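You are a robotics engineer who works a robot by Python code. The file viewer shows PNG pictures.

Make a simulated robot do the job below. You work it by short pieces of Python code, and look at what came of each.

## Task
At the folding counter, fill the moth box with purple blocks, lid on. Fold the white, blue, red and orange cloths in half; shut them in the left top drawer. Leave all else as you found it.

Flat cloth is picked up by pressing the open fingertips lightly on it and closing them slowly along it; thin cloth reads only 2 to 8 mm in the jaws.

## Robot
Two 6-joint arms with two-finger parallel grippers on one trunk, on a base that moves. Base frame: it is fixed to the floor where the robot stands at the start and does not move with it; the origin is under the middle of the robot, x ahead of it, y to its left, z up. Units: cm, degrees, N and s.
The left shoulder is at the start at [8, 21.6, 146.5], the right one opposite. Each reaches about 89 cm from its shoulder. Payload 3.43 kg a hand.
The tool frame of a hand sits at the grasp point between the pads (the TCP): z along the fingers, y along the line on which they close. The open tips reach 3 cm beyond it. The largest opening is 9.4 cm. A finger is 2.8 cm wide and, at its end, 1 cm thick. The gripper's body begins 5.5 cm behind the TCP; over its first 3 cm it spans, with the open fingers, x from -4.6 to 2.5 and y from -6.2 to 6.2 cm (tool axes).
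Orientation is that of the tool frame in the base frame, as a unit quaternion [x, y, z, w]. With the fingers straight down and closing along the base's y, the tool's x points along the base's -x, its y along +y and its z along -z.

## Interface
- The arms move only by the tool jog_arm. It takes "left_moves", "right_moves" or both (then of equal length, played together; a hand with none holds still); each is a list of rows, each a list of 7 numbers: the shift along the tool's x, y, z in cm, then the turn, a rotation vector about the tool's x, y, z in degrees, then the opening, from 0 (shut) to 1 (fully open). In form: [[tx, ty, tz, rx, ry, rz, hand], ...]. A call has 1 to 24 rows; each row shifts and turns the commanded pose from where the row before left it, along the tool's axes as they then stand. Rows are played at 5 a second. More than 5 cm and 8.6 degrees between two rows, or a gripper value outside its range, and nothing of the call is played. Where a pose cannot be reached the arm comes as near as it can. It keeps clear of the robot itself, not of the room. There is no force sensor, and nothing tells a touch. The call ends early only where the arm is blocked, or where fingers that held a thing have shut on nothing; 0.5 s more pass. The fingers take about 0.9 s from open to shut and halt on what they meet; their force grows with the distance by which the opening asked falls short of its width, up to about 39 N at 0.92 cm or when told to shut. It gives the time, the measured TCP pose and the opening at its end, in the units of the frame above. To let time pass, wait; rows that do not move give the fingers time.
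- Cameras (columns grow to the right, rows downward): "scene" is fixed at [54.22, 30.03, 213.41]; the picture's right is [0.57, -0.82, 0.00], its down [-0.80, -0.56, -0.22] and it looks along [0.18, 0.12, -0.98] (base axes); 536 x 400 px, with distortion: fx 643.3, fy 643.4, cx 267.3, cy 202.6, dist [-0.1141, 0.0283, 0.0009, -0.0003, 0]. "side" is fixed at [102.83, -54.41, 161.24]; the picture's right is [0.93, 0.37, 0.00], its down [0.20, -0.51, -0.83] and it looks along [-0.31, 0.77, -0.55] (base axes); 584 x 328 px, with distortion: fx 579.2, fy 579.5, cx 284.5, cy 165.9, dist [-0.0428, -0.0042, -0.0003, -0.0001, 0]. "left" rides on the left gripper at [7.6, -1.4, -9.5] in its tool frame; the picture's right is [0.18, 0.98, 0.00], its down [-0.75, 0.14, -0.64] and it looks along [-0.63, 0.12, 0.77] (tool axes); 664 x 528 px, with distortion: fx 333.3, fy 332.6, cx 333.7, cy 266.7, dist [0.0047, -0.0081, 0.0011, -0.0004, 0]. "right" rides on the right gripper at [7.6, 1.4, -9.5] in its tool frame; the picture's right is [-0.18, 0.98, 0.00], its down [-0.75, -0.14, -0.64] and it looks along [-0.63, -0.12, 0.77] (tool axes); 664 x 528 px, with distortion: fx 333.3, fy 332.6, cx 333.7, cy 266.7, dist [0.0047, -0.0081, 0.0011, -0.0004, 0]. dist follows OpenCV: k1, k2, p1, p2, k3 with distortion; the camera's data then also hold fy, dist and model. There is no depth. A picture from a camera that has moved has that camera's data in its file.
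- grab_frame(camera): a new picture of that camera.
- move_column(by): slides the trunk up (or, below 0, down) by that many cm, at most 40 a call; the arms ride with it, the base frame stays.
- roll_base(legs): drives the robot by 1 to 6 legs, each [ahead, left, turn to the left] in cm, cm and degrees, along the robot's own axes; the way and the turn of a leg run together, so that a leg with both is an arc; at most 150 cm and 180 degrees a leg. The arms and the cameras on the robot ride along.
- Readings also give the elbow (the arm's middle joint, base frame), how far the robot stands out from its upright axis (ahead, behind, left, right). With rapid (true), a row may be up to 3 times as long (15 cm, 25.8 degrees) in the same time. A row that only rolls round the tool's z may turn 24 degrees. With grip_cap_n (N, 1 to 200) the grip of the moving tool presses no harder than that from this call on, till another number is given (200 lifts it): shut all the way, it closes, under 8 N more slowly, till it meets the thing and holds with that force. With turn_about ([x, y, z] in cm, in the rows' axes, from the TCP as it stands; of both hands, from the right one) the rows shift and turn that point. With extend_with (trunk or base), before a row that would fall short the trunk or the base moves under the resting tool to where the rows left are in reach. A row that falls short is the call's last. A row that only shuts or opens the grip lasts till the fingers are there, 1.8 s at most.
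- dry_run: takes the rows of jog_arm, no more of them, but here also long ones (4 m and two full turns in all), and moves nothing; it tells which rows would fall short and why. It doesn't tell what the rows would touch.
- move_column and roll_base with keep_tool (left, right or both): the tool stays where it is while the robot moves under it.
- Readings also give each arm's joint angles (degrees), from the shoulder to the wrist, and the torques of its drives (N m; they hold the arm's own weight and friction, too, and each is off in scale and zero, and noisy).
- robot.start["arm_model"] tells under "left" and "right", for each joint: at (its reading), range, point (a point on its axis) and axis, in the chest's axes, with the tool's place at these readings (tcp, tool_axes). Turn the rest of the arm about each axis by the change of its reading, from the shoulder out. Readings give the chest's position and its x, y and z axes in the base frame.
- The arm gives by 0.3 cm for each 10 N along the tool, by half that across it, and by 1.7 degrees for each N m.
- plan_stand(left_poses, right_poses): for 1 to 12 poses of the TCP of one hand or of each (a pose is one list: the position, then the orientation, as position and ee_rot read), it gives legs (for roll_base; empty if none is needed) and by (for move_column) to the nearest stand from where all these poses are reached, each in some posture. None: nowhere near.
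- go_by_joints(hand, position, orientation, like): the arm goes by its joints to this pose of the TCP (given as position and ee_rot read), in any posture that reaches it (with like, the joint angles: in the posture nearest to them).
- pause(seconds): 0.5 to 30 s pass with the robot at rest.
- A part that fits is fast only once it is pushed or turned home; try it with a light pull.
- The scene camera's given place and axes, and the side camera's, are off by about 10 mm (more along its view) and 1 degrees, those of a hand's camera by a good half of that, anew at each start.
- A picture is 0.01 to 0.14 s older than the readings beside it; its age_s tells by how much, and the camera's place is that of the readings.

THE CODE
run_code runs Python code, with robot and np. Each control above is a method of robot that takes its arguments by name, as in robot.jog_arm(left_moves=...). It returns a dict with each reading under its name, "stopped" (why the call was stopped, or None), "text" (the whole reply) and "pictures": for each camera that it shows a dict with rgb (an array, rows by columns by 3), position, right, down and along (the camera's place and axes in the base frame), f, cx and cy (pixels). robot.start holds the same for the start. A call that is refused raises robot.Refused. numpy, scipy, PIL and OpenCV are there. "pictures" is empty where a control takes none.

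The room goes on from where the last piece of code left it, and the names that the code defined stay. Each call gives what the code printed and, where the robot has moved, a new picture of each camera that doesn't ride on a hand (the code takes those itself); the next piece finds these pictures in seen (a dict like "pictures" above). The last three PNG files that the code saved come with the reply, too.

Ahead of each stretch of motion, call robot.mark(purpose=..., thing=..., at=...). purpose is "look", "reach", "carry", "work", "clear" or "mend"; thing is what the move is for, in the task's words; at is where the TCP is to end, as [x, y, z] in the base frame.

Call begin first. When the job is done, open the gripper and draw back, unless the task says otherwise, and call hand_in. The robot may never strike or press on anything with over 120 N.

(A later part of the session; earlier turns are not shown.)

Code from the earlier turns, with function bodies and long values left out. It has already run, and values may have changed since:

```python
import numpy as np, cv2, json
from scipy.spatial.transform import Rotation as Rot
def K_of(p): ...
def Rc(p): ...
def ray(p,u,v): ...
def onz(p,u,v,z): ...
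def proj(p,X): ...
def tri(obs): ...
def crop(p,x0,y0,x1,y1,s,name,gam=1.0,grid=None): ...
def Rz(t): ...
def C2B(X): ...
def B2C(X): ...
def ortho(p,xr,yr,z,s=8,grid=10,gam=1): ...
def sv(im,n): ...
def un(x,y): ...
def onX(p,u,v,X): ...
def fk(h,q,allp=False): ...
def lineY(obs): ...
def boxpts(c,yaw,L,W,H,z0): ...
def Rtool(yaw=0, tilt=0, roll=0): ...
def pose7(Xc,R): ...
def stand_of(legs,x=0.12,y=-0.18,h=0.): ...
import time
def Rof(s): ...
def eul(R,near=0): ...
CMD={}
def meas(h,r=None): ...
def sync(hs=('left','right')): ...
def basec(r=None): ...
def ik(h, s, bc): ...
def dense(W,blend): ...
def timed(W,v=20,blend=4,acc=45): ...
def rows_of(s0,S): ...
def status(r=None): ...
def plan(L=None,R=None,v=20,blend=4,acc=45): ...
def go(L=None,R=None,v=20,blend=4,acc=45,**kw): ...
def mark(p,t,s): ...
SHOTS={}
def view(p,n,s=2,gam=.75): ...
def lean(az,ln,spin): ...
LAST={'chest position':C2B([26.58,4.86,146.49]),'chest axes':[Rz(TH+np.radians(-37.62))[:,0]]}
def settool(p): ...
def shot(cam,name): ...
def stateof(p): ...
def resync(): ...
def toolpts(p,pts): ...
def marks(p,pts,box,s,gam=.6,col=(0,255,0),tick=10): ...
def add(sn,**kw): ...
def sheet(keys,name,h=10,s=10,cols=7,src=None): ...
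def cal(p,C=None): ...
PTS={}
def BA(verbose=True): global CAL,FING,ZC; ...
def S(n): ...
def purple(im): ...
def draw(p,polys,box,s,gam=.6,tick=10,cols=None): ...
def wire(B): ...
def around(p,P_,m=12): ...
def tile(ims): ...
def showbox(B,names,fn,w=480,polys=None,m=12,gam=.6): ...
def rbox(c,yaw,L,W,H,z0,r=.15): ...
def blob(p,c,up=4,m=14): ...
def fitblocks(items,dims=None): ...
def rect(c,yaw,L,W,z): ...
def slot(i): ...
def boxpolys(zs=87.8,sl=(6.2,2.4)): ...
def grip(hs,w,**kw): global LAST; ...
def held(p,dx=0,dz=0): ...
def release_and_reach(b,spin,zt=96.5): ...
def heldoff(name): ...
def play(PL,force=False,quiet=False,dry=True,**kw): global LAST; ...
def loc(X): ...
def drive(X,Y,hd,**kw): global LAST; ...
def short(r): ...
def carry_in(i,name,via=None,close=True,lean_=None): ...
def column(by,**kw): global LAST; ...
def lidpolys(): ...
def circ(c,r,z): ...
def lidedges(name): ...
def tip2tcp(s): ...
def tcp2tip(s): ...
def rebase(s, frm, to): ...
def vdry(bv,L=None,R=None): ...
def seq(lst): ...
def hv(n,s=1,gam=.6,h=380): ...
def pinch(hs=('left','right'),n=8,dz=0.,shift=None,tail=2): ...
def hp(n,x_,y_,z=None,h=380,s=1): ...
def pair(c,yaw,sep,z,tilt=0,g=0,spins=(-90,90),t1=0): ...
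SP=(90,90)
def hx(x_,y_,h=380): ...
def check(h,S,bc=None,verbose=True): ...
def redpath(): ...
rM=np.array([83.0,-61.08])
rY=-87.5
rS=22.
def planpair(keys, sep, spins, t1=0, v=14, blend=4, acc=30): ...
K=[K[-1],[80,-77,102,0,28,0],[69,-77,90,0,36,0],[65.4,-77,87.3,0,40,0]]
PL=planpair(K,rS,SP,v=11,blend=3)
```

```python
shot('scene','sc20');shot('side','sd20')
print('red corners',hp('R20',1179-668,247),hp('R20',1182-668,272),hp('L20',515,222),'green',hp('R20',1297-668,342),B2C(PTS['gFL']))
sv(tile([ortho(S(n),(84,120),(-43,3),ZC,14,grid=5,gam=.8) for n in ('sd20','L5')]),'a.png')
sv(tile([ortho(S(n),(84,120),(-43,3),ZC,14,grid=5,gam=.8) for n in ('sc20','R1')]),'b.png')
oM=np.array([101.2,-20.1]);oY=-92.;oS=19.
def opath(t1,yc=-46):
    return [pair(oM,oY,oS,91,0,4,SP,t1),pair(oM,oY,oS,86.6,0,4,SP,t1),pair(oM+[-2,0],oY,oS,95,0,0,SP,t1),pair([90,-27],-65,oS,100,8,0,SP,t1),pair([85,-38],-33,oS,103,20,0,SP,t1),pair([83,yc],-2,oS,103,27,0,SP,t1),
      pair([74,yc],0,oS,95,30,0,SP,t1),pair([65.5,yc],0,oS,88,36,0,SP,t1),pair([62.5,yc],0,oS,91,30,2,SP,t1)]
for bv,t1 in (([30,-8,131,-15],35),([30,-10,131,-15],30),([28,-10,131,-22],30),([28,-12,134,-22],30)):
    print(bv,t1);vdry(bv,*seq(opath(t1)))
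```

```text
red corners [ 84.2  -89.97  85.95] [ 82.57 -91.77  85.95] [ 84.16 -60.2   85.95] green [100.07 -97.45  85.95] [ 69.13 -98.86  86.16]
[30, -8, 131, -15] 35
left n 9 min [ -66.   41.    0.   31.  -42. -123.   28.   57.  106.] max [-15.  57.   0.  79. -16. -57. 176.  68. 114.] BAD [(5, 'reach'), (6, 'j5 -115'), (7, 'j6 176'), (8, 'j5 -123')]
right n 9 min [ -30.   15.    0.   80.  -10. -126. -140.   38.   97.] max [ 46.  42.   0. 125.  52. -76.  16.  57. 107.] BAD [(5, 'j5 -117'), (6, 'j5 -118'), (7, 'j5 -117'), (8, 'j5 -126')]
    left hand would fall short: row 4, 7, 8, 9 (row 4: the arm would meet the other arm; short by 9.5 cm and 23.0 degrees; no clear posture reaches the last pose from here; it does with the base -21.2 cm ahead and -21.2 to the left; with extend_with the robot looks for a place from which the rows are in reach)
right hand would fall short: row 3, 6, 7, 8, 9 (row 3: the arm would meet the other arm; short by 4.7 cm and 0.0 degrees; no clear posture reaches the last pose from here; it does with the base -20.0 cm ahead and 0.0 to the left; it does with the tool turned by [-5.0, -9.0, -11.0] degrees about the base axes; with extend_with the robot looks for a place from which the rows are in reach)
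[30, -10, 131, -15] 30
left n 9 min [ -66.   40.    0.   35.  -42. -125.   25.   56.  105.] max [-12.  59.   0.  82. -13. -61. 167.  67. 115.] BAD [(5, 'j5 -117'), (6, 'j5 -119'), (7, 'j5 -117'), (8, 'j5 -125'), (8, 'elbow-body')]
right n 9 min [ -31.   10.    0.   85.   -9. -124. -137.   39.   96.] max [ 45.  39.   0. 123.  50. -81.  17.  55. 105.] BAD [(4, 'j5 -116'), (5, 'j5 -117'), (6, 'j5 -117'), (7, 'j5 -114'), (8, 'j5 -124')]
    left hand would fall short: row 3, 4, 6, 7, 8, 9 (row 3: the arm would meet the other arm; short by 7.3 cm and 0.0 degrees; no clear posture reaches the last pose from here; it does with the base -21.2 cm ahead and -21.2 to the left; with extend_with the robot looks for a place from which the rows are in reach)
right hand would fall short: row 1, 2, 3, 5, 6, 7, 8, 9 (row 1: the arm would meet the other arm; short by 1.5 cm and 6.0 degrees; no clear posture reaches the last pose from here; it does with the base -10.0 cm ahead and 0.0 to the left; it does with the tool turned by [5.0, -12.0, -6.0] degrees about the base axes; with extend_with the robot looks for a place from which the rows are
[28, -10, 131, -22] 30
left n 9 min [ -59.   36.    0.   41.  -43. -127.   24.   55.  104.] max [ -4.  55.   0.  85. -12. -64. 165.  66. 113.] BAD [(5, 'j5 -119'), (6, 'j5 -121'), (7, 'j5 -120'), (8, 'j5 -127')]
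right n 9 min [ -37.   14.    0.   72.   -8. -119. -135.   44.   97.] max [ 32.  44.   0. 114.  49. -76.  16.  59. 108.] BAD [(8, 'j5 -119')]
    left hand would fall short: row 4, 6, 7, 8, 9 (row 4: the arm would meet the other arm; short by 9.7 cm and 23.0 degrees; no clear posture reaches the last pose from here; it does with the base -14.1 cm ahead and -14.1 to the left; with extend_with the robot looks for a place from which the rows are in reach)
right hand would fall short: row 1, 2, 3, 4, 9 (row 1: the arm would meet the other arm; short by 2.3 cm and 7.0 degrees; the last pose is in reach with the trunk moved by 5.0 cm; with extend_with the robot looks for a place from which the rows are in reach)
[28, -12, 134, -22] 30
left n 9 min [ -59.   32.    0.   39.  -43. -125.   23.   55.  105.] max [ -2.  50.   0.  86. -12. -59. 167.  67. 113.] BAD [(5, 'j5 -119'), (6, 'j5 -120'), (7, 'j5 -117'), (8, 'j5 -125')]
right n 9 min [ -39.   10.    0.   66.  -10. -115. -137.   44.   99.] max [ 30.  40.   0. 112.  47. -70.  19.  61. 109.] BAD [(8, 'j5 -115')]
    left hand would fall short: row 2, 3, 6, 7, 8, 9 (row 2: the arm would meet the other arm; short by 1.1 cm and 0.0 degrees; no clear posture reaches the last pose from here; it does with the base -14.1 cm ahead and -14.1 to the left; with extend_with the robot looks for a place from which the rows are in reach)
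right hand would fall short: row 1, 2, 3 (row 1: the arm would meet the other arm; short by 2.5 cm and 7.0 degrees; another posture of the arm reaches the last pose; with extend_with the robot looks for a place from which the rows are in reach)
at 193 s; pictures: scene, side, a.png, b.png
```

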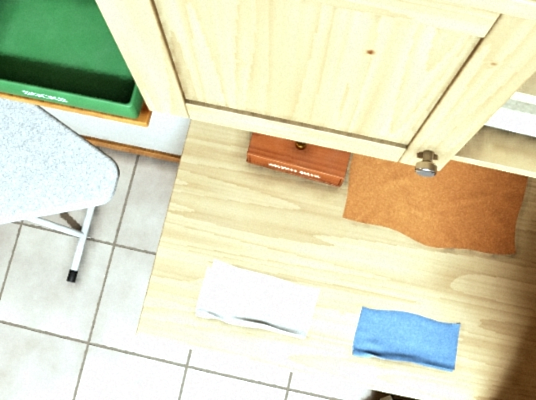

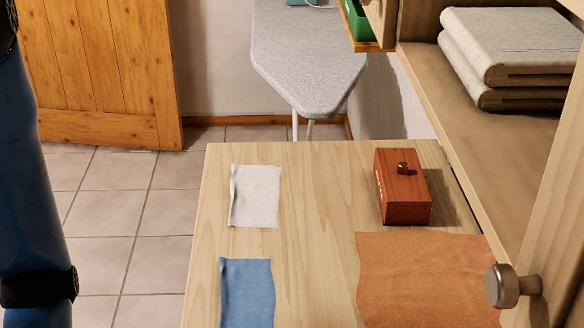

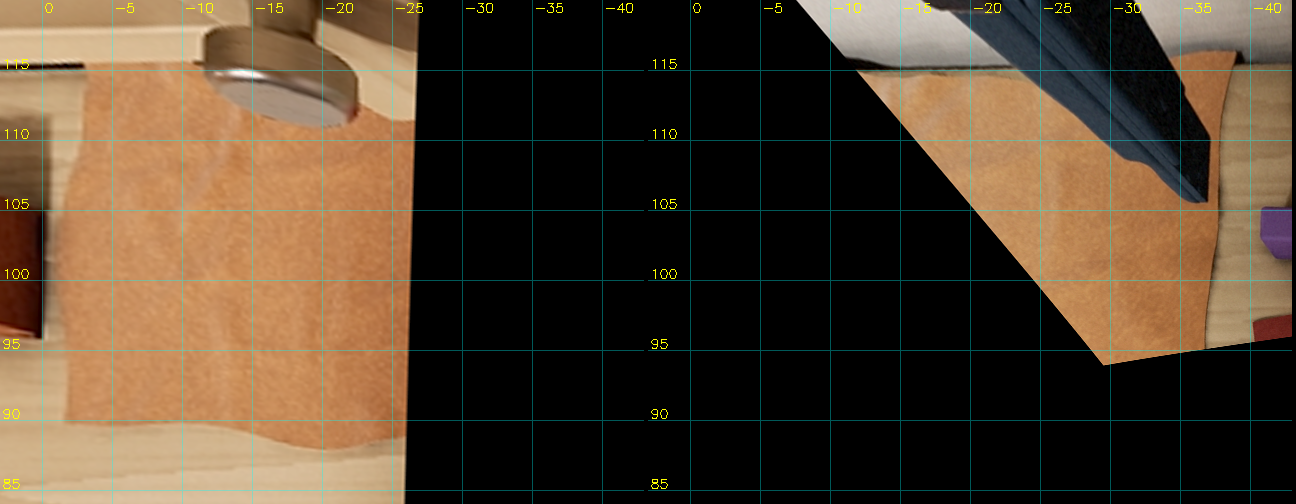

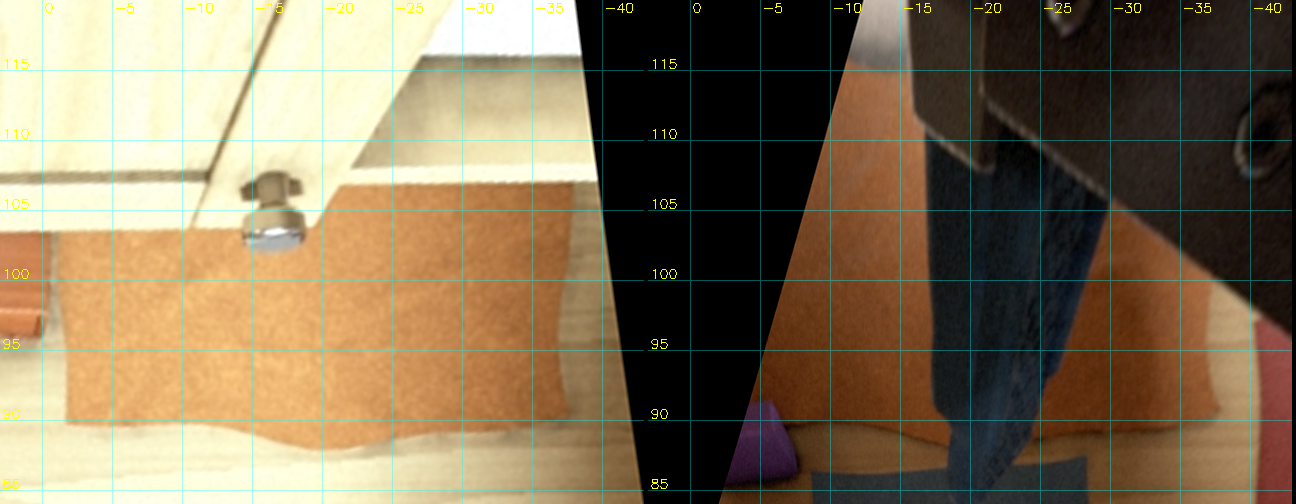

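```python
oM=np.array([87.0,-20.2]);oY=-92.;oS=19.4;T1=(0,22)
def tipz(t1): return 86.1+1.4*np.sin(np.radians(t1))
def opath(yc=-44.5):
    a=pair(oM+[14,0],oY,oS,86.6,0,4,SP,T1)[1];wait=tip2tcp([82,0,94,0,0,-2,4.2])
    return [[wait,a],[wait,pair(oM,oY,oS,86.6,0,4,SP,T1)[1]],pair(oM,oY,oS,86.3,0,4,SP,T1),pair(oM+[0,0],oY+2,oS,93.5,3,0,SP,T1),pair([84,-29],-62,oS,99,18,0,SP,(0,15)),pair([83,-38],-33,oS,102.7,27,0,SP,(0,10)),pair([83.5,yc],-2,oS,103,27,0,SP,(0,10)),
      pair([74,yc],0,oS,95,30,0,SP,(0,10)),pair([65.8,yc],0,oS,87.4,36,0,SP,(0,10)),pair([63,yc],0,oS,91,28,2,SP,(0,10))]
for bv in ([28.5,-15.6,142,-20],[27.5,-15,142,-25],[27.5,-12,142,-25],[26.5,-13,142,-28]):
    print(bv);vdry(bv,*seq(opath()))
```

```text
[28.5, -15.6, 142, -20]
left n 10 min [ -57.    3.    0.   41.  -35. -117.    1.   46.  106.] max [ 17.  42.   0. 109.  11. -83. 165.  66. 117.] BAD [(0, 'j5 -117'), (1, 'j5 -117')]
right n 10 min [ -46.   -8.    0.   41.  -13. -102. -135.   43.  106.] max [ 20.  40.   0. 115.  31. -61.  28.  66. 117.] ok []
    left hand would fall short: row 1, 2, 10 (row 1: joint 5 at its end (1 is at the shoulder); short by 0.8 cm and 3.0 degrees; no clear posture reaches the last pose from here; it does with the base -7.1 cm ahead and -7.1 to the left; it does with the tool turned by [-13.0, -3.0, -7.0] degrees about the base axes; with extend_with the robot looks for a place from which the rows are in reach)
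[27.5, -15, 142, -25]
left n 10 min [ -52.    2.    0.   45.  -35. -117.   -0.   45.  106.] max [ 23.  39.   0. 110.  11. -85. 165.  66. 116.] BAD [(0, 'j5 -117'), (1, 'j5 -117')]
right n 10 min [ -49.   -3.    0.   78.  -12. -100. -133.   45.  106.] max [ 13.  30.   0. 110.  30. -76.  26.  58. 112.] BAD [(0, 'reach')]
    left hand would fall short: row 1, 2 (row 1: joint 5 at its end (1 is at the shoulder); short by 1.0 cm and 3.0 degrees; another posture of the arm reaches the last pose; with extend_with the robot looks for a place from which the rows are in reach)
[27.5, -12, 142, -25]
left n 10 min [ -53.    7.    0.   38.  -35. -117.    4.   46.  106.] max [ 19.  43.   0. 109.  11. -82. 167.  67. 118.] BAD [(0, 'j5 -117'), (1, 'j5 -117')]
right n 10 min [ -45.   -0.    0.   27.  -11.  -99. -136.   46.  106.] max [ 16.  48.   0. 108.  32. -54.  22.  68. 120.] ok []
    left hand would fall short: row 1, 2 (row 1: joint 5 at its end (1 is at the shoulder); short by 0.9 cm and 3.0 degrees; another posture of the arm reaches the last pose; with extend_with the robot looks for a place from which the rows are in reach)
[26.5, -13, 142, -28]
left n 10 min [ -49.    4.    0.   42.  -35. -117.    1.   46.  106.] max [ 25.  41.   0. 109.  11. -83. 166.  66. 117.] BAD [(0, 'j5 -117'), (1, 'j5 -117')]
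right n 10 min [ -48.    1.    0.   74.  -11.  -98. -133.   48.  106.] max [ 10.  34.   0. 105.  31. -74.  23.  59. 114.] BAD [(0, 'reach')]
    left hand would fall short: row 1, 2 (row 1: joint 5 at its end (1 is at the shoulder); short by 1.0 cm and 3.0 degrees; another posture of the arm reaches the last pose; with extend_with the robot looks for a place from which the rows are in reach)
right hand would fall short: row 1 (row 1: the arm is stretched; short by 1.9 cm and 4.0 degrees; another posture of the arm reaches the last pose; with extend_with the robot looks for a place from which the rows are in reach)
at 193 s; pictures: scene, side
```

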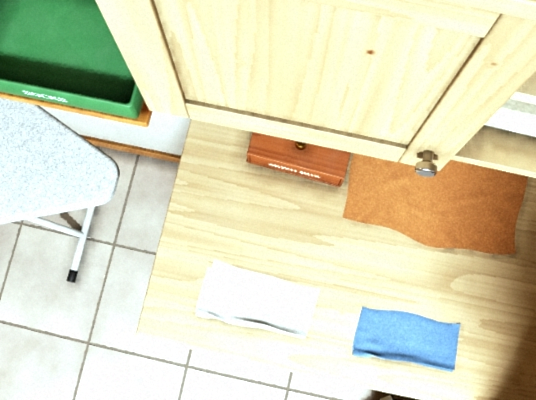

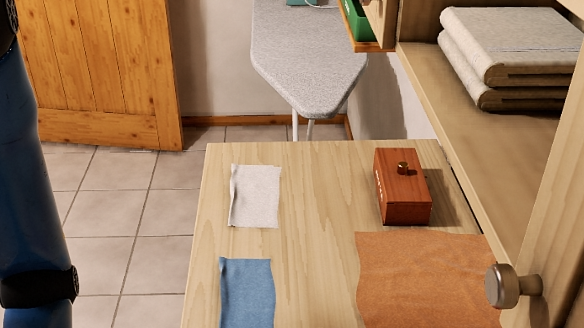

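```python
vdry([28.2,-13.5,142,-21],*seq(opath()[2:]))
mark('clear','red cloth',pair([66,-77],0,rS,93,20,0,SP)[0])
grip(('left','right'),1.6)
W=[pair([62.3,-77],0,rS,88.0,40,1.6,SP),pair([62.8,-77],0,rS,91.5,32,2.5,SP),pair([66,-77],0,rS,94.5,22,4.2,SP)]
go(*seq(W),v=[7,12,15],blend=[0,1.5,1.5,0])
shot('left','L21');shot('right','R21')
sv(tile([hv('L21',gam=.5),hv('R21',gam=.5)]),'b.png')
sv(tile([ortho(S(n),(55,95),(-100,-52),ZC,15,grid=5,gam=.6) for n in ('L21','R21')]),'c.png')
```

```text
left n 8 min [ -56.    6.    0.   37.  -35. -102.   23.   49.  106.] max [ -2.  44.   0. 101.  11. -81. 166.  67. 119.] ok []
right n 8 min [ -44.   -5.    0.   84.  -12. -101. -136.   44.  106.] max [ 21.  27.   0. 113.  32. -77.  25.  56. 111.] ok []
    every row is in reach
grip [1.62, 1.62] t 193.7 None
t 195.6 stopped None base [ 24.78 -47.97 141.98 -29.77]
  left meas [ 64.83 -65.74  97.33  21.87  -0.37  90.06   4.21] d [-0.04  0.26  0.05 -0.13 -0.37  0.06] q [-35.7, 2.6, 0.0, 113.0, -20.4, -104.9, 148.3] tq [0.15, 11.89, -0.01, 8.42, -0.62, 0.53, 0.13]
  right meas [ 64.85 -88.    97.34  21.81  -0.31  89.89   4.21] d [-0.02  0.    0.06 -0.19 -0.31 -0.11] q [-4.3, 9.4, 0.0, 104.5, 9.0, -94.0, -113.1] tq [0.32, 16.67, 0.14, 9.01, 0.16, 0.47, 0.03]
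at 196 s; pictures: scene, side, b.png, c.png
```

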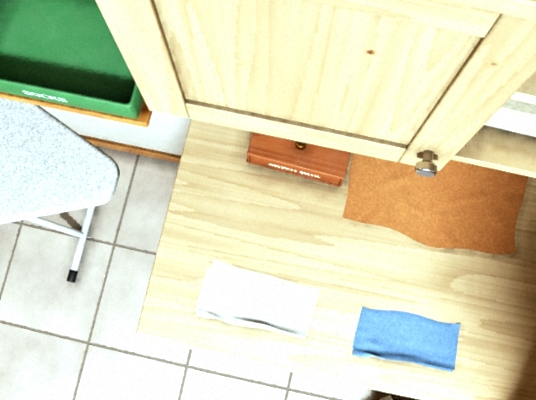

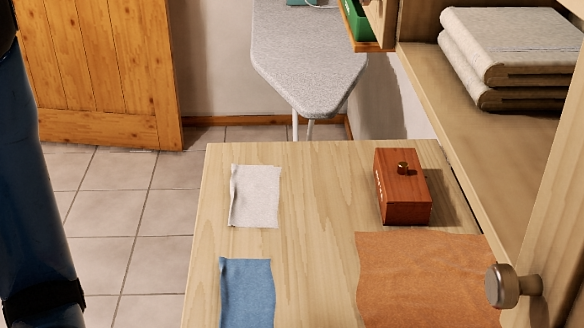

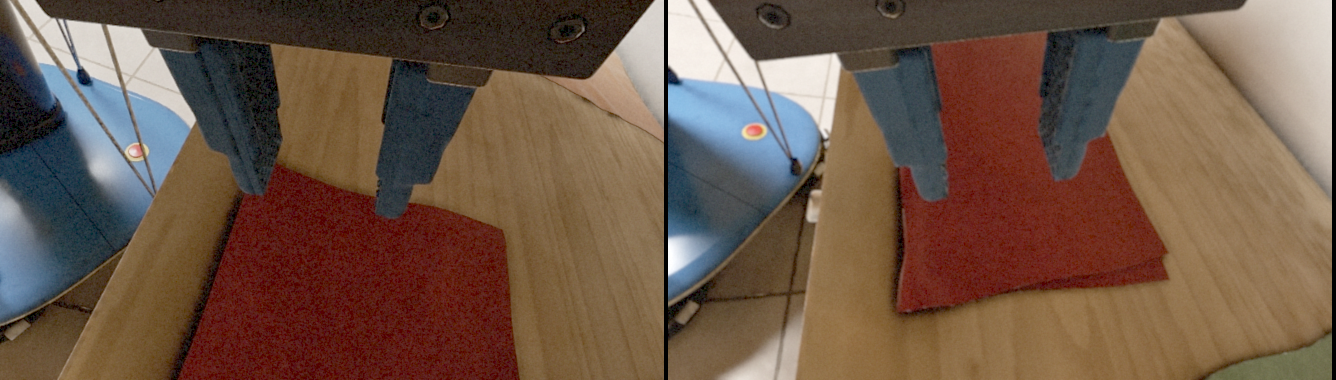

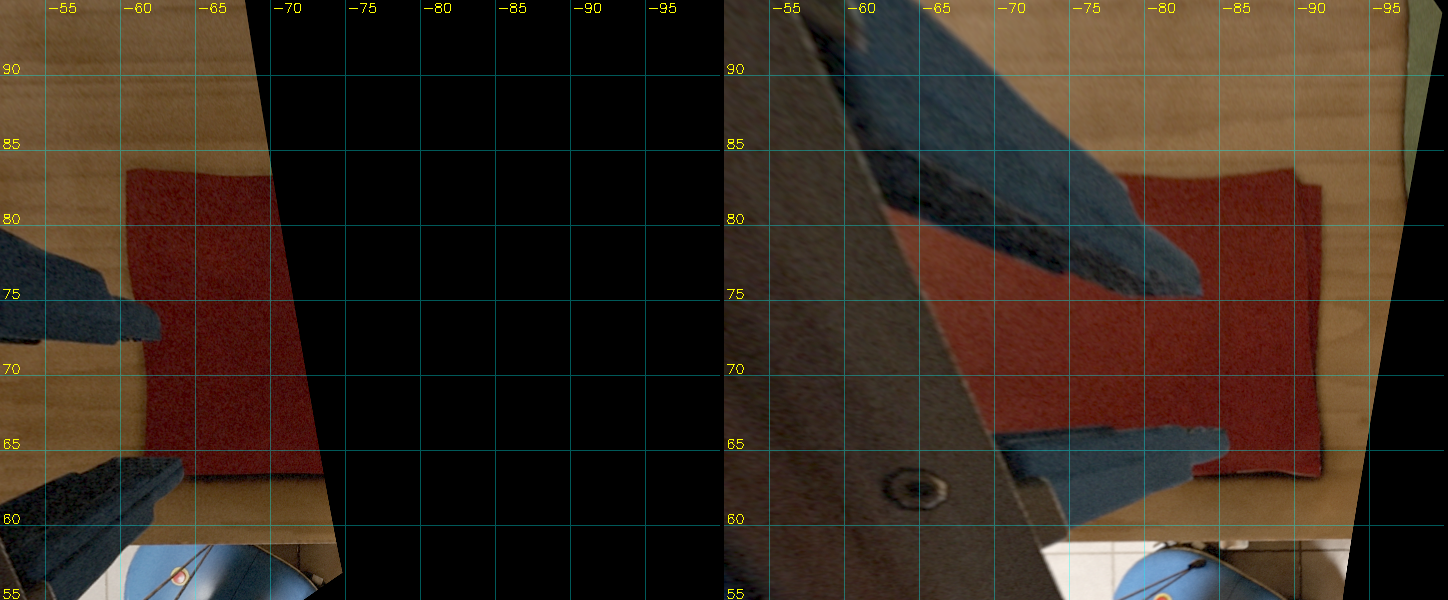

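```python
near=pair([101.1,-20.2],oY,oS,90.5,0,4.2,SP,T1)[1];print(tcp2tip(near))
mark('reach','orange cloth',near-[0,0,4,0,0,0,0])
drive(28.2,-13.5,-21)
wait=tip2tcp([83,-1,94.5,14,0,-2,4.2])
l0,r0=CMD['left'],CMD['right']
lm=l0+(wait-l0)*.5;lm[1]=l0[1]+(wait[1]-l0[1])*.65
PL=plan(L=[lm,wait],R=[r0+(near-r0)*.45,near],v=23,blend=10);check('left',PL['left']);check('right',PL['right'])
play(PL)
shot('left','L22');shot('right','R22')
sv(tile([hv('L22'),hv('R22')]),'b.png')
sv(tile([ortho(S(n),(80,120),(-43,3),ZC,15,grid=5,gam=.7) for n in ('L22','R22')]),'c.png')
```

```text
[ 91.41 -19.86  90.5   21.99  -0.75  -1.85   4.2 ]
t 202.9 stopped stopped in leg 1: the robot was blocked; the commanded pose is now the measured one base [ 26.39 -36.94 141.98 -27.1 ]
  left meas [ 67.18 -52.85  97.27  21.99   0.74  92.47   4.21] d [0. 0. 0. 0. 0. 0.] q [-35.9, 2.6, 0.0, 113.0, -20.5, -104.8, 148.4] tq [0.73, 12.29, -0.11, 8.82, -0.48, 0.43, 0.07]
  right meas [ 68.27 -75.05  97.35  21.82   0.75  92.37   4.21] d [0. 0. 0. 0. 0. 0.] q [-4.3, 9.4, 0.0, 104.6, 9.1, -93.9, -113.2] tq [-0.12, 16.54, 0.01, 8.98, 0.22, 0.39, 0.01]
[59.0, 39.0, 34.0, 36.0] []
settle [array([-0.18, -0.07, -0.05]), array([-0.02,  0.05,  0.01])]
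left n 17 min [ -35.  -16.    0.  107.  -20. -105.  -30.   35.  106.] max [ 58.   9.   0. 132.   7. -98. 147.  47. 107.] ok []
right n 17 min [ -55.    9.    0.   27.  -12.  -94. -111.   48.  107.] max [ -5.  52.   0. 105.   9. -60.  14.  68. 123.] BAD [(13, 'reach'), (14, 'reach'), (15, 'reach'), (16, 'reach')]
right n 17 min [ -55.    9.    0.   27.  -12.  -94. -111.   48.  107.] max [ -5.  52.   0. 105.   9. -60.  14.  68. 123.] BAD [(13, 'reach'), (14, 'reach'), (15, 'reach'), (16, 'reach')]
Traceback (most recent call last):
  File "code65", line 9, in <module>
    play(PL)
    ~~~~^^^^
  File "code26", line 23, in play
    if check(h,S_,verbose=False) and not force: check(h,S_);raise RuntimeError('check failed')
                                                            ^^^^^^^^^^^^^^^^^^^^^^^^^^^^^^^^^^
RuntimeError: check failed
at 203 s; pictures: scene, side
```

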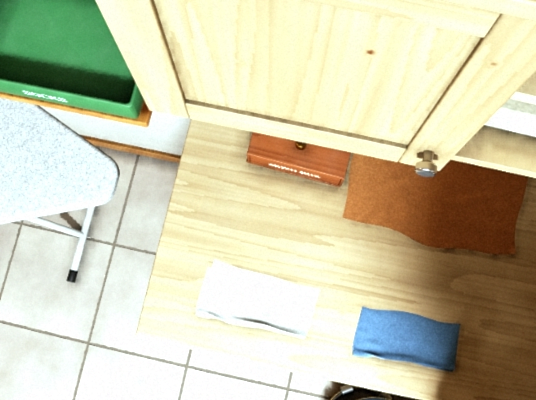

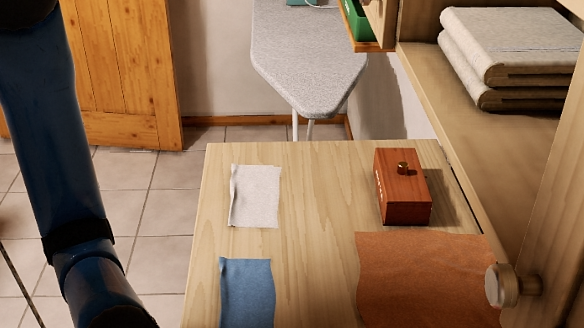

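```python
print(LAST['text'][-900:])
shot('left','L22');shot('right','R22');shot('scene','sc22')
sv(tile([hv('L22',gam=.6),hv('R22',gam=.6)]),'b.png')
sv(tile([marks(SHOTS['L22'],[],(440,60,664,400),3,.6,tick=20)[::-1,::-1],marks(SHOTS['R22'],[],(440,60,664,400),3,.6,tick=20)[::-1,::-1]]),'a.png')
sv(tile([ortho(S(n),(30,66),(-60,5),10,11,grid=5,gam=.7) for n in ('L22','sc22')]),'c.png')
```

```text
clock: 202.9
left_position: [82.33, -22.98, 97.27]
left_ee_rot: [0.829, -0.526, 0.104, -0.16]
left_grip_width: 4.21
left_joint angles: [-35.9, 2.6, 0.0, 113.0, -20.5, -104.8, 148.4]
left_joint torques: [0.73, 12.29, -0.11, 8.82, -0.48, 0.43, 0.07]
left_elbow: [52.2, -6.6, 106.0]
right_position: [91.87, -43.05, 97.35]
right_ee_rot: [0.829, -0.527, 0.103, -0.159]
right_grip_width: 4.21
right_joint angles: [-4.3, 9.4, 0.0, 104.6, 9.1, -93.9, -113.2]
right_joint torques: [-0.12, 16.54, 0.01, 8.98, 0.22, 0.39, 0.01]
right_elbow: [54.4, -46.2, 106.9]
trunk travel left (down, up): [-75.1, 8.9]
robot x, y, heading: [38.62, -23.96, -4.6]
stands out: [59.0, 39.0, 34.0, 36.0]
chest position: [38.56, -23.96, 141.98]
chest axes: [[0.9969, -0.0785, -0.0004], [0.0785, 0.9969, -0.0002], [0.0004, 0.0002, 1.0]]
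stopped in leg 1: the robot was blocked; the commanded pose is now the measured one
at 203 s; pictures: b.png, a.png, c.png
```

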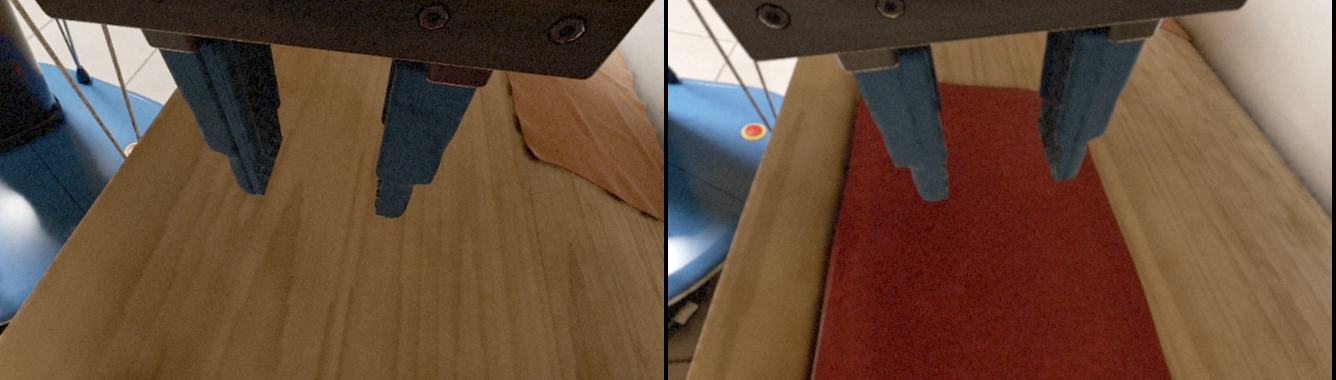

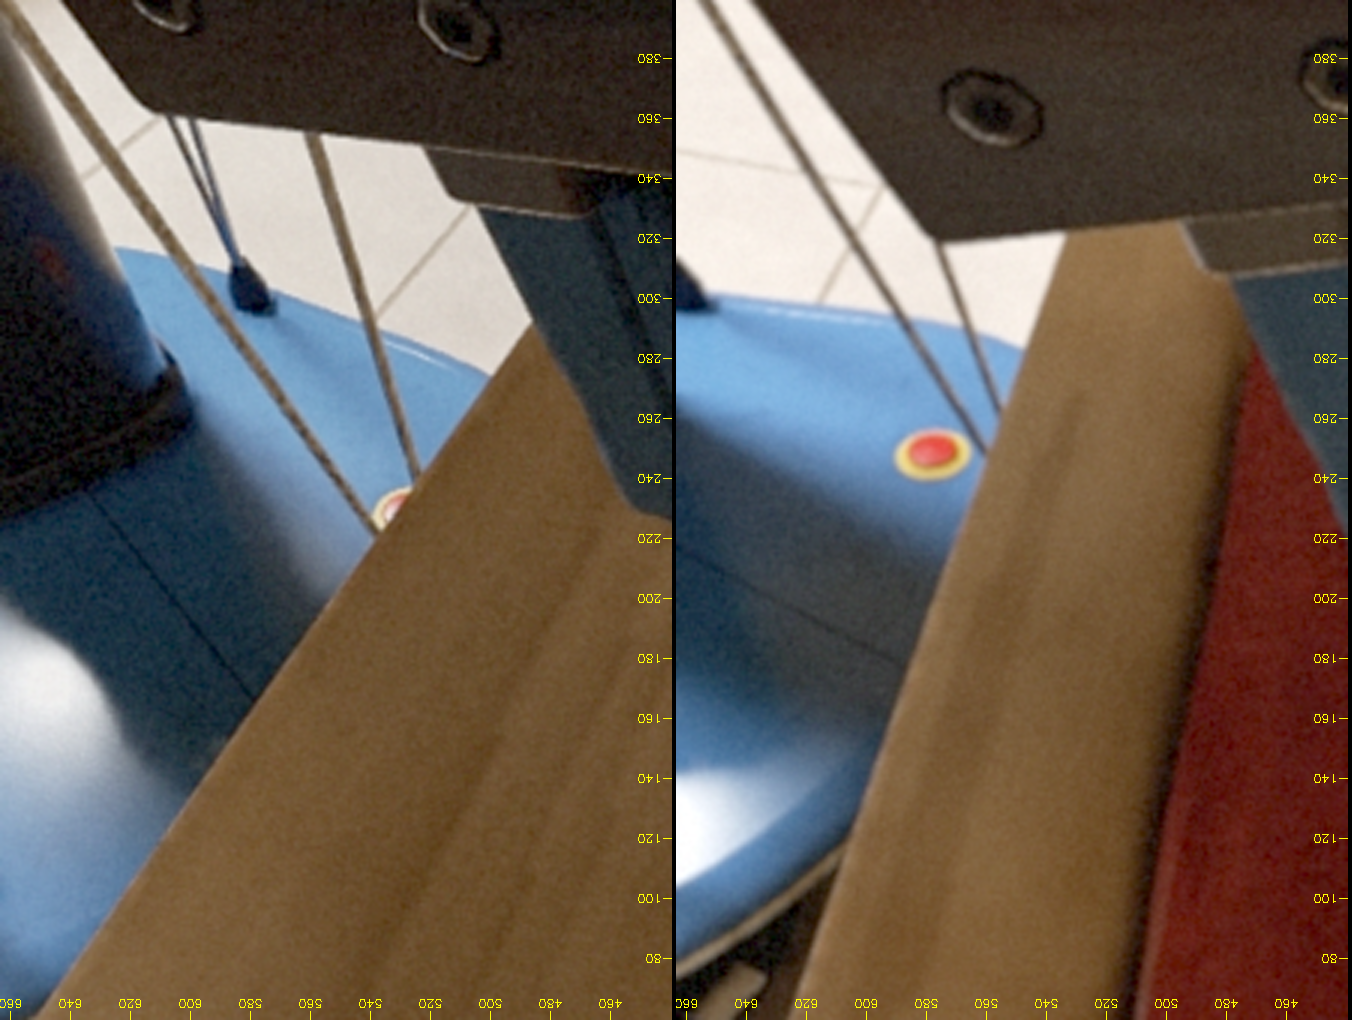

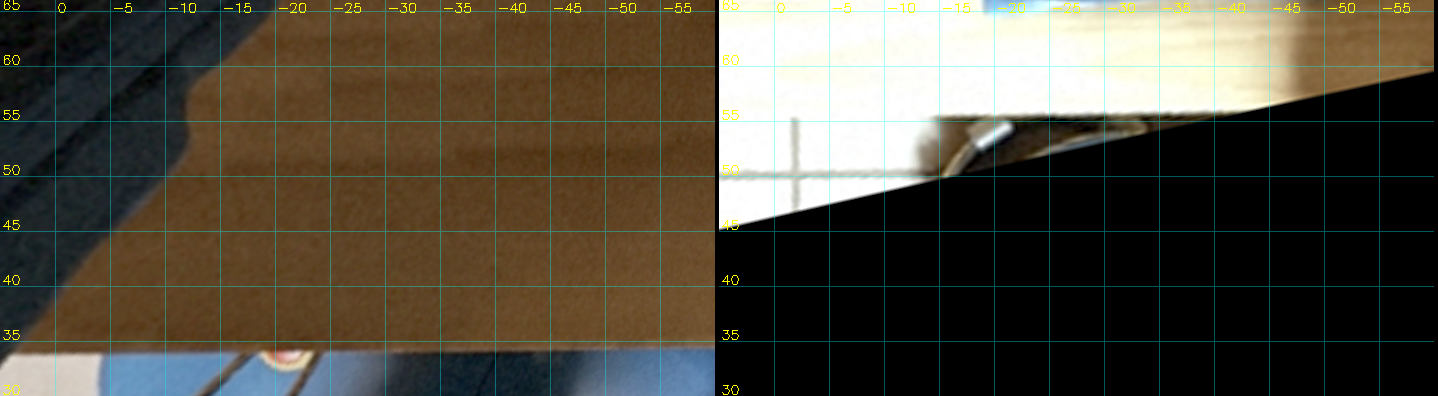

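```python
def p7(s): return list(map(float,C2B(s[:3])))+list(map(float,Rot.from_matrix(Rof(s)).as_quat()))
W=opath()
r=robot.plan_stand(left_poses=[p7(W[2][0])],right_poses=[p7(W[0][1]),p7(W[2][1])])
print(r['text'],stand_of(r['legs'],*LAST['robot x, y, heading']) if r['legs'] is not None else None)
for X in (104,108):
    for Y in (0,-10,-20):
        r=robot.plan_stand(left_poses=[pose7([X,Y,92],Rtool(0,0))]);print(X,Y,r['by'],stand_of(r['legs'],*LAST['robot x, y, heading']) if r['legs'] is not None else None)
        r=robot.plan_stand(left_poses=[pose7([X-10,Y+15,92],Rtool(0,0))],right_poses=[pose7([X-10,Y-15,92],Rtool(0,0))]);print('  both',r['by'],stand_of(r['legs'],*LAST['robot x, y, heading']) if r['legs'] is not None else None)
```

```text
legs: None
by: None None
104 0 -10.0 (np.float64(26.6), np.float64(-20.2), np.float64(-42.2))
  both -10.0 (np.float64(33.7), np.float64(9.9), np.float64(2.8))
104 -10 -20.0 (np.float64(26.4), np.float64(-37.0), np.float64(-27.2))
  both -10.0 (np.float64(33.7), np.float64(9.9), np.float64(-12.2))
104 -20 -10.0 (np.float64(26.4), np.float64(-37.0), np.float64(-27.2))
  both None None
108 0 -20.0 (np.float64(26.6), np.float64(-20.2), np.float64(-42.2))
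  both None None
108 -10 -20.0 (np.float64(26.6), np.float64(-20.2), np.float64(-42.2))
  both None None
108 -20 -20.0 (np.float64(26.6), np.float64(-20.2), np.float64(-42.2))
  both None None
at 203 s; pictures: scene, side
```

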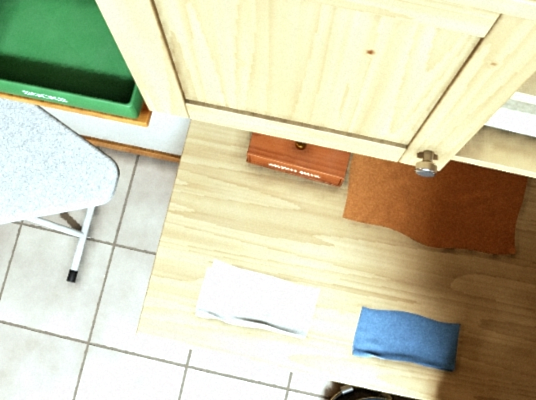

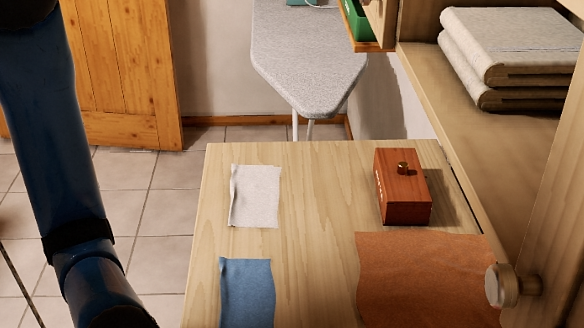

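```python
def drives(pts,**kw):
    global LAST
    b=basec()[[0,1,3]];legs=[]
    for X,Y,hd in pts:
        th=np.radians((hd-b[2]+180)%360-180)
        d=Rz(np.radians(b[2])+th/2).T@np.array([X-b[0],Y-b[1],0])/np.sinc(th/2/np.pi);legs.append([float(d[0]),float(d[1]),float(np.degrees(th))]);b=np.array([X,Y,hd],float)
    r=robot.roll_base(legs=legs,**kw);LAST=r;sync();status();print(r['stands out'],short(r))
    time.sleep(.4);resync()
    if r['stopped']: raise RuntimeError(r['stopped'])
    return r
mark('reach','orange cloth',near-[0,0,4,0,0,0,0])
drives([(23.3,-33,-26),(28.0,-13.5,-21)])
l0,r0=CMD['left'],CMD['right']
lm=l0+(wait-l0)*.5;lm[1]=l0[1]+(wait[1]-l0[1])*.65
PL=plan(L=[lm,wait],R=[r0+(near-r0)*.45,near],v=23,blend=10);check('left',PL['left']);check('right',PL['right'])
play(PL)
shot('left','L22');shot('right','R22')
sv(tile([hv('L22'),hv('R22')]),'b.png')
sv(tile([ortho(S(n),(80,120),(-43,3),ZC,15,grid=5,gam=.7) for n in ('L22','R22')]),'c.png')
```

```text
t 205.8 stopped None base [ 27.84 -13.47 141.99 -20.9 ]
  left meas [ 70.12 -24.92  97.29  21.82   2.96  98.27   4.21] d [0. 0. 0. 0. 0. 0.] q [-35.9, 2.6, 0.0, 112.9, -20.5, -104.8, 148.4] tq [0.9, 12.16, 0.0, 9.17, -0.43, 0.47, 0.06]
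  right meas [ 73.61 -46.88  97.4   21.66   2.96  98.17   4.21] d [0. 0. 0. 0. 0. 0.] q [-4.3, 9.4, 0.0, 104.6, 9.1, -93.9, -113.2] tq [0.28, 16.2, -0.16, 9.71, 0.16, 0.32, 0.05]
[59.0, 41.0, 35.0, 34.0] []
left n 16 min [ -36.   -5.    0.  113.  -20. -105.    5.   40.  106.] max [  13.    2.    0.  122.   -2. -102.  147.   44.  106.] ok []
right n 16 min [ -38.    9.    0.   50.   -8.  -94. -111.   48.  107.] max [ -5.  39.   0. 104.   9. -69.  21.  65. 116.] ok []
t 210.2 stopped None base [ 27.84 -13.66 141.98 -20.92]
  left meas [82.49 -0.91 97.43 13.94 -0.21 -1.92  4.21] d [ 0.22  0.09  0.02 -0.06 -0.21  0.08] q [13.6, 2.1, 0.0, 115.6, -1.6, -103.8, 4.8] tq [0.95, 11.49, -0.03, 8.49, -0.01, 0.49, 0.04]
  right meas [ 90.31 -19.85  93.22  22.01  -0.74  -1.69   4.21] d [ 0.02 -0.03 -0.06  0.02  0.01  0.16] q [-38.2, 39.5, 0.0, 49.8, -7.7, -68.5, 20.6] tq [0.44, 28.51, 0.1, 9.21, -0.14, 0.45, 0.07]
at 210 s; pictures: scene, side, b.png, c.png
```

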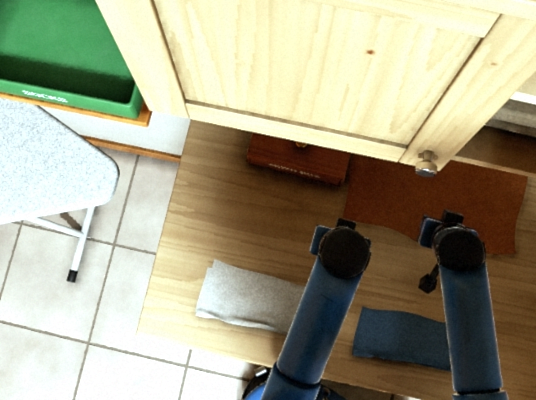

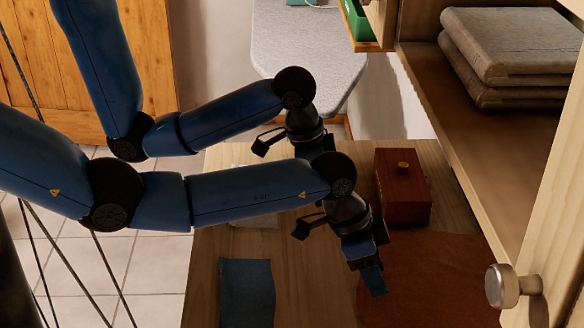

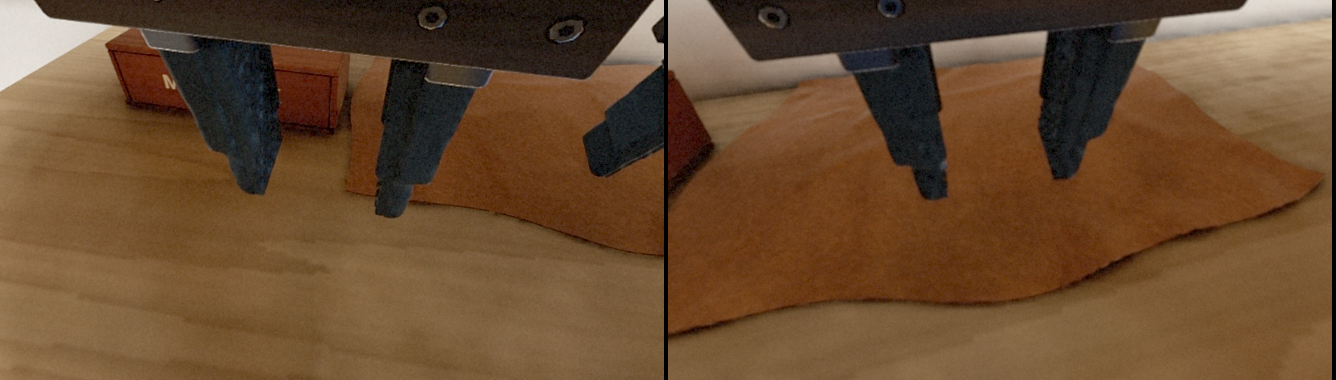

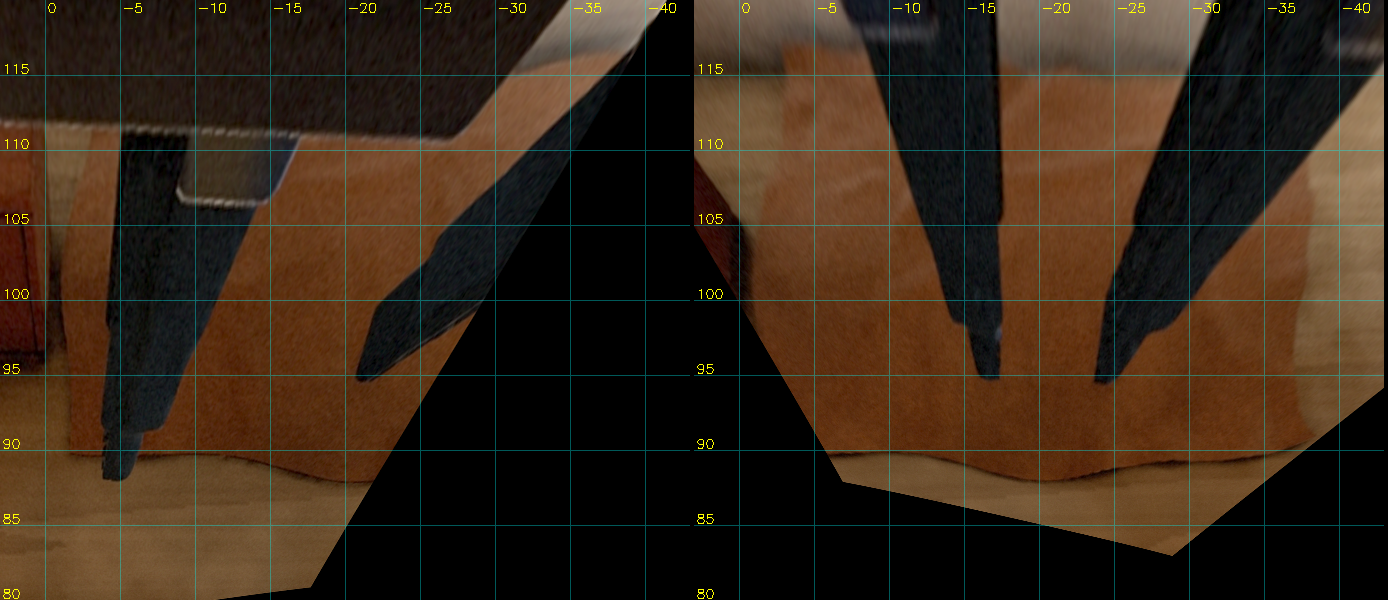

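```python
def one(x,y,z,g,t1=22): return pair([x+oS/2*np.cos(np.radians(2)),y-oS/2*np.sin(np.radians(2))],oY,oS,z,0,g,SP,(0,t1))[1]
print(tcp2tip(one(91.9,-19.7,86.4,4.2)))
go(R=[one(91.9,-19.7,87.6,4.2),one(91.9,-19.7,86.42,4.2)],v=[12,3],blend=.5)
print(tcp2tip(meas('right')))
mark('work','orange cloth',CMD['right'])
pinch(('right',),n=3,tail=0)
shot('left','L23');shot('right','R23')
sv(tile([hv('L23'),hv('R23')]),'b.png')
```

```text
[ 91.9  -19.7   86.4   21.99  -0.75  -1.85   4.2 ]
t 211.6 stopped None base [ 27.76 -13.64 141.99 -20.92]
  left meas [82.44 -0.9  97.46 13.94 -0.21 -1.92  4.21] d [ 0.17  0.1   0.05 -0.06 -0.21  0.08] q [13.6, 2.1, 0.0, 115.5, -1.6, -103.8, 4.8] tq [0.58, 12.11, -0.11, 8.66, -0.05, 0.41, 0.08]
  right meas [ 90.83 -19.77  89.39  22.25  -0.78  -1.66   4.21] d [ 0.05 -0.11  0.19  0.26 -0.03  0.2 ] q [-38.1, 43.9, 0.0, 34.4, -8.5, -57.5, 22.3] tq [0.04, 24.02, 0.86, 7.04, 0.02, 0.09, -0.05]
[ 91.96 -19.81  86.61  22.25  -0.78  -1.66   4.21]
t 214.0 stopped None base [ 27.78 -13.63 141.98 -20.92]
  left meas [82.46 -0.9  97.44 13.94 -0.21 -1.92  4.21] d [ 0.18  0.1   0.03 -0.06 -0.21  0.08] q [13.6, 2.1, 0.0, 115.5, -1.6, -103.8, 4.8] tq [0.61, 12.3, -0.14, 8.74, -0.07, 0.37, 0.06]
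  right meas [ 90.89 -19.69  89.41  21.98  -0.85  -1.67   0.22] d [ 0.12 -0.03  0.21 -0.01 -0.1   0.19] q [-38.1, 44.3, 0.0, 33.7, -8.5, -57.4, 22.3] tq [0.72, 24.44, 0.55, 7.18, -0.02, 0.14, 0.0]
at 214 s; pictures: scene, side, b.png
```

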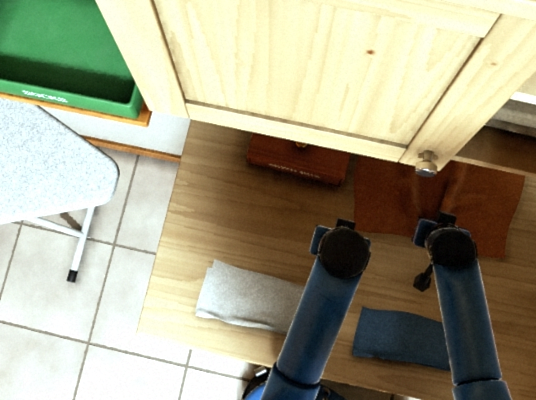

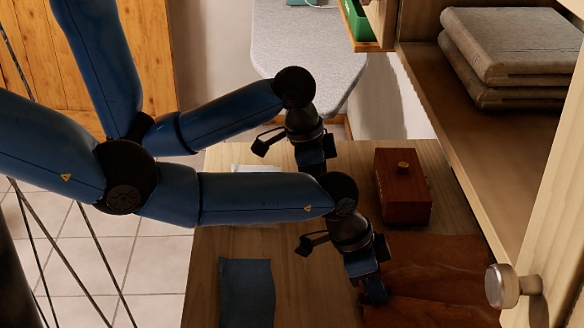

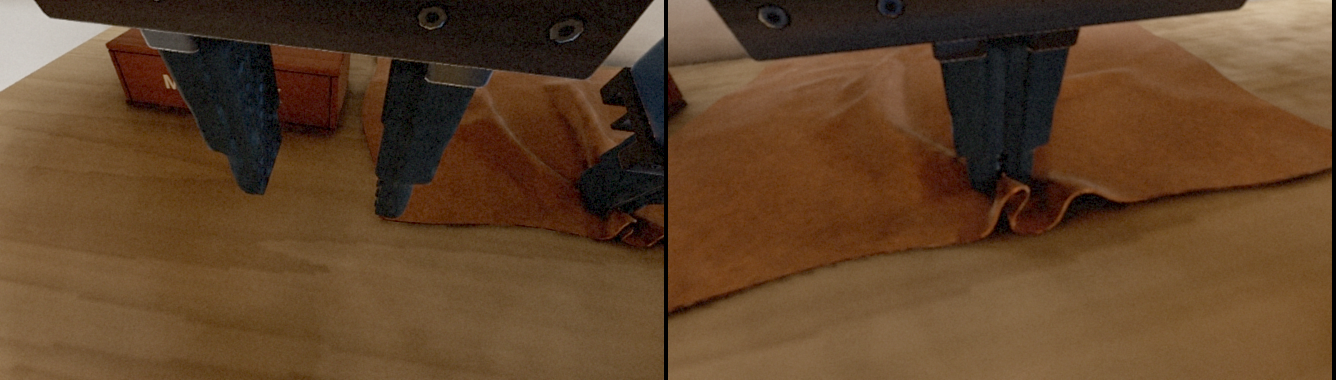

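```python
farh=tip2tcp([96.5,-20.6,93,0,0,-2,4.2])
l0=CMD['left']
mark('work','orange cloth',one(77.9,-19.7,87.1,0))
PL=plan(L=[l0+(farh-l0)*.03,l0+(farh-l0)*.4,farh],R=[one(90.9,-19.7,87.1,0),one(82,-19.7,87.1,0),one(77.9,-19.7,87.1,0)],v=[5,9,14],blend=[0,1,5,0]);check('left',PL['left']);check('right',PL['right'])
play(PL)
shot('left','L24');shot('right','R24');shot('scene','sc24');shot('side','sd24')
sv(tile([hv('L24'),hv('R24')]),'b.png')
sv(tile([ortho(S(n),(68,112),(-43,3),ZC,15,grid=5,gam=.7) for n in ('L24','sc24')]),'c.png')
```

```text
left n 13 min [  -3.    2.    0.   53.   -3. -105.    5.   43.  106.] max [ 13.  42.   0. 115.   0. -95.  22.  64. 117.] ok []
right n 13 min [-43.  15.   0.  39.  -9. -78.  22.  56. 108.] max [-38.  42.   0.  83.  -8. -60.  25.  67. 117.] ok []
t 217.2 stopped None base [ 27.83 -13.62 141.99 -20.92]
  left meas [ 96.66 -20.57  96.03   0.05   0.22  -1.87   4.21] d [0.16 0.03 0.03 0.05 0.22 0.13] q [-3.5, 41.9, 0.0, 53.1, -0.2, -95.1, 22.5] tq [0.66, 27.93, 0.11, 8.5, 0.04, 0.07, 0.08]
  right meas [ 76.77 -19.69  89.82  21.74  -0.89  -1.55   0.22] d [-0.01 -0.03 -0.06 -0.25 -0.14  0.31] q [-43.5, 15.1, 0.0, 83.1, -9.2, -78.5, 24.6] tq [-0.13, 19.67, -0.07, 9.31, -0.06, 0.4, -0.02]
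at 217 s; pictures: scene, side, b.png, c.png
```

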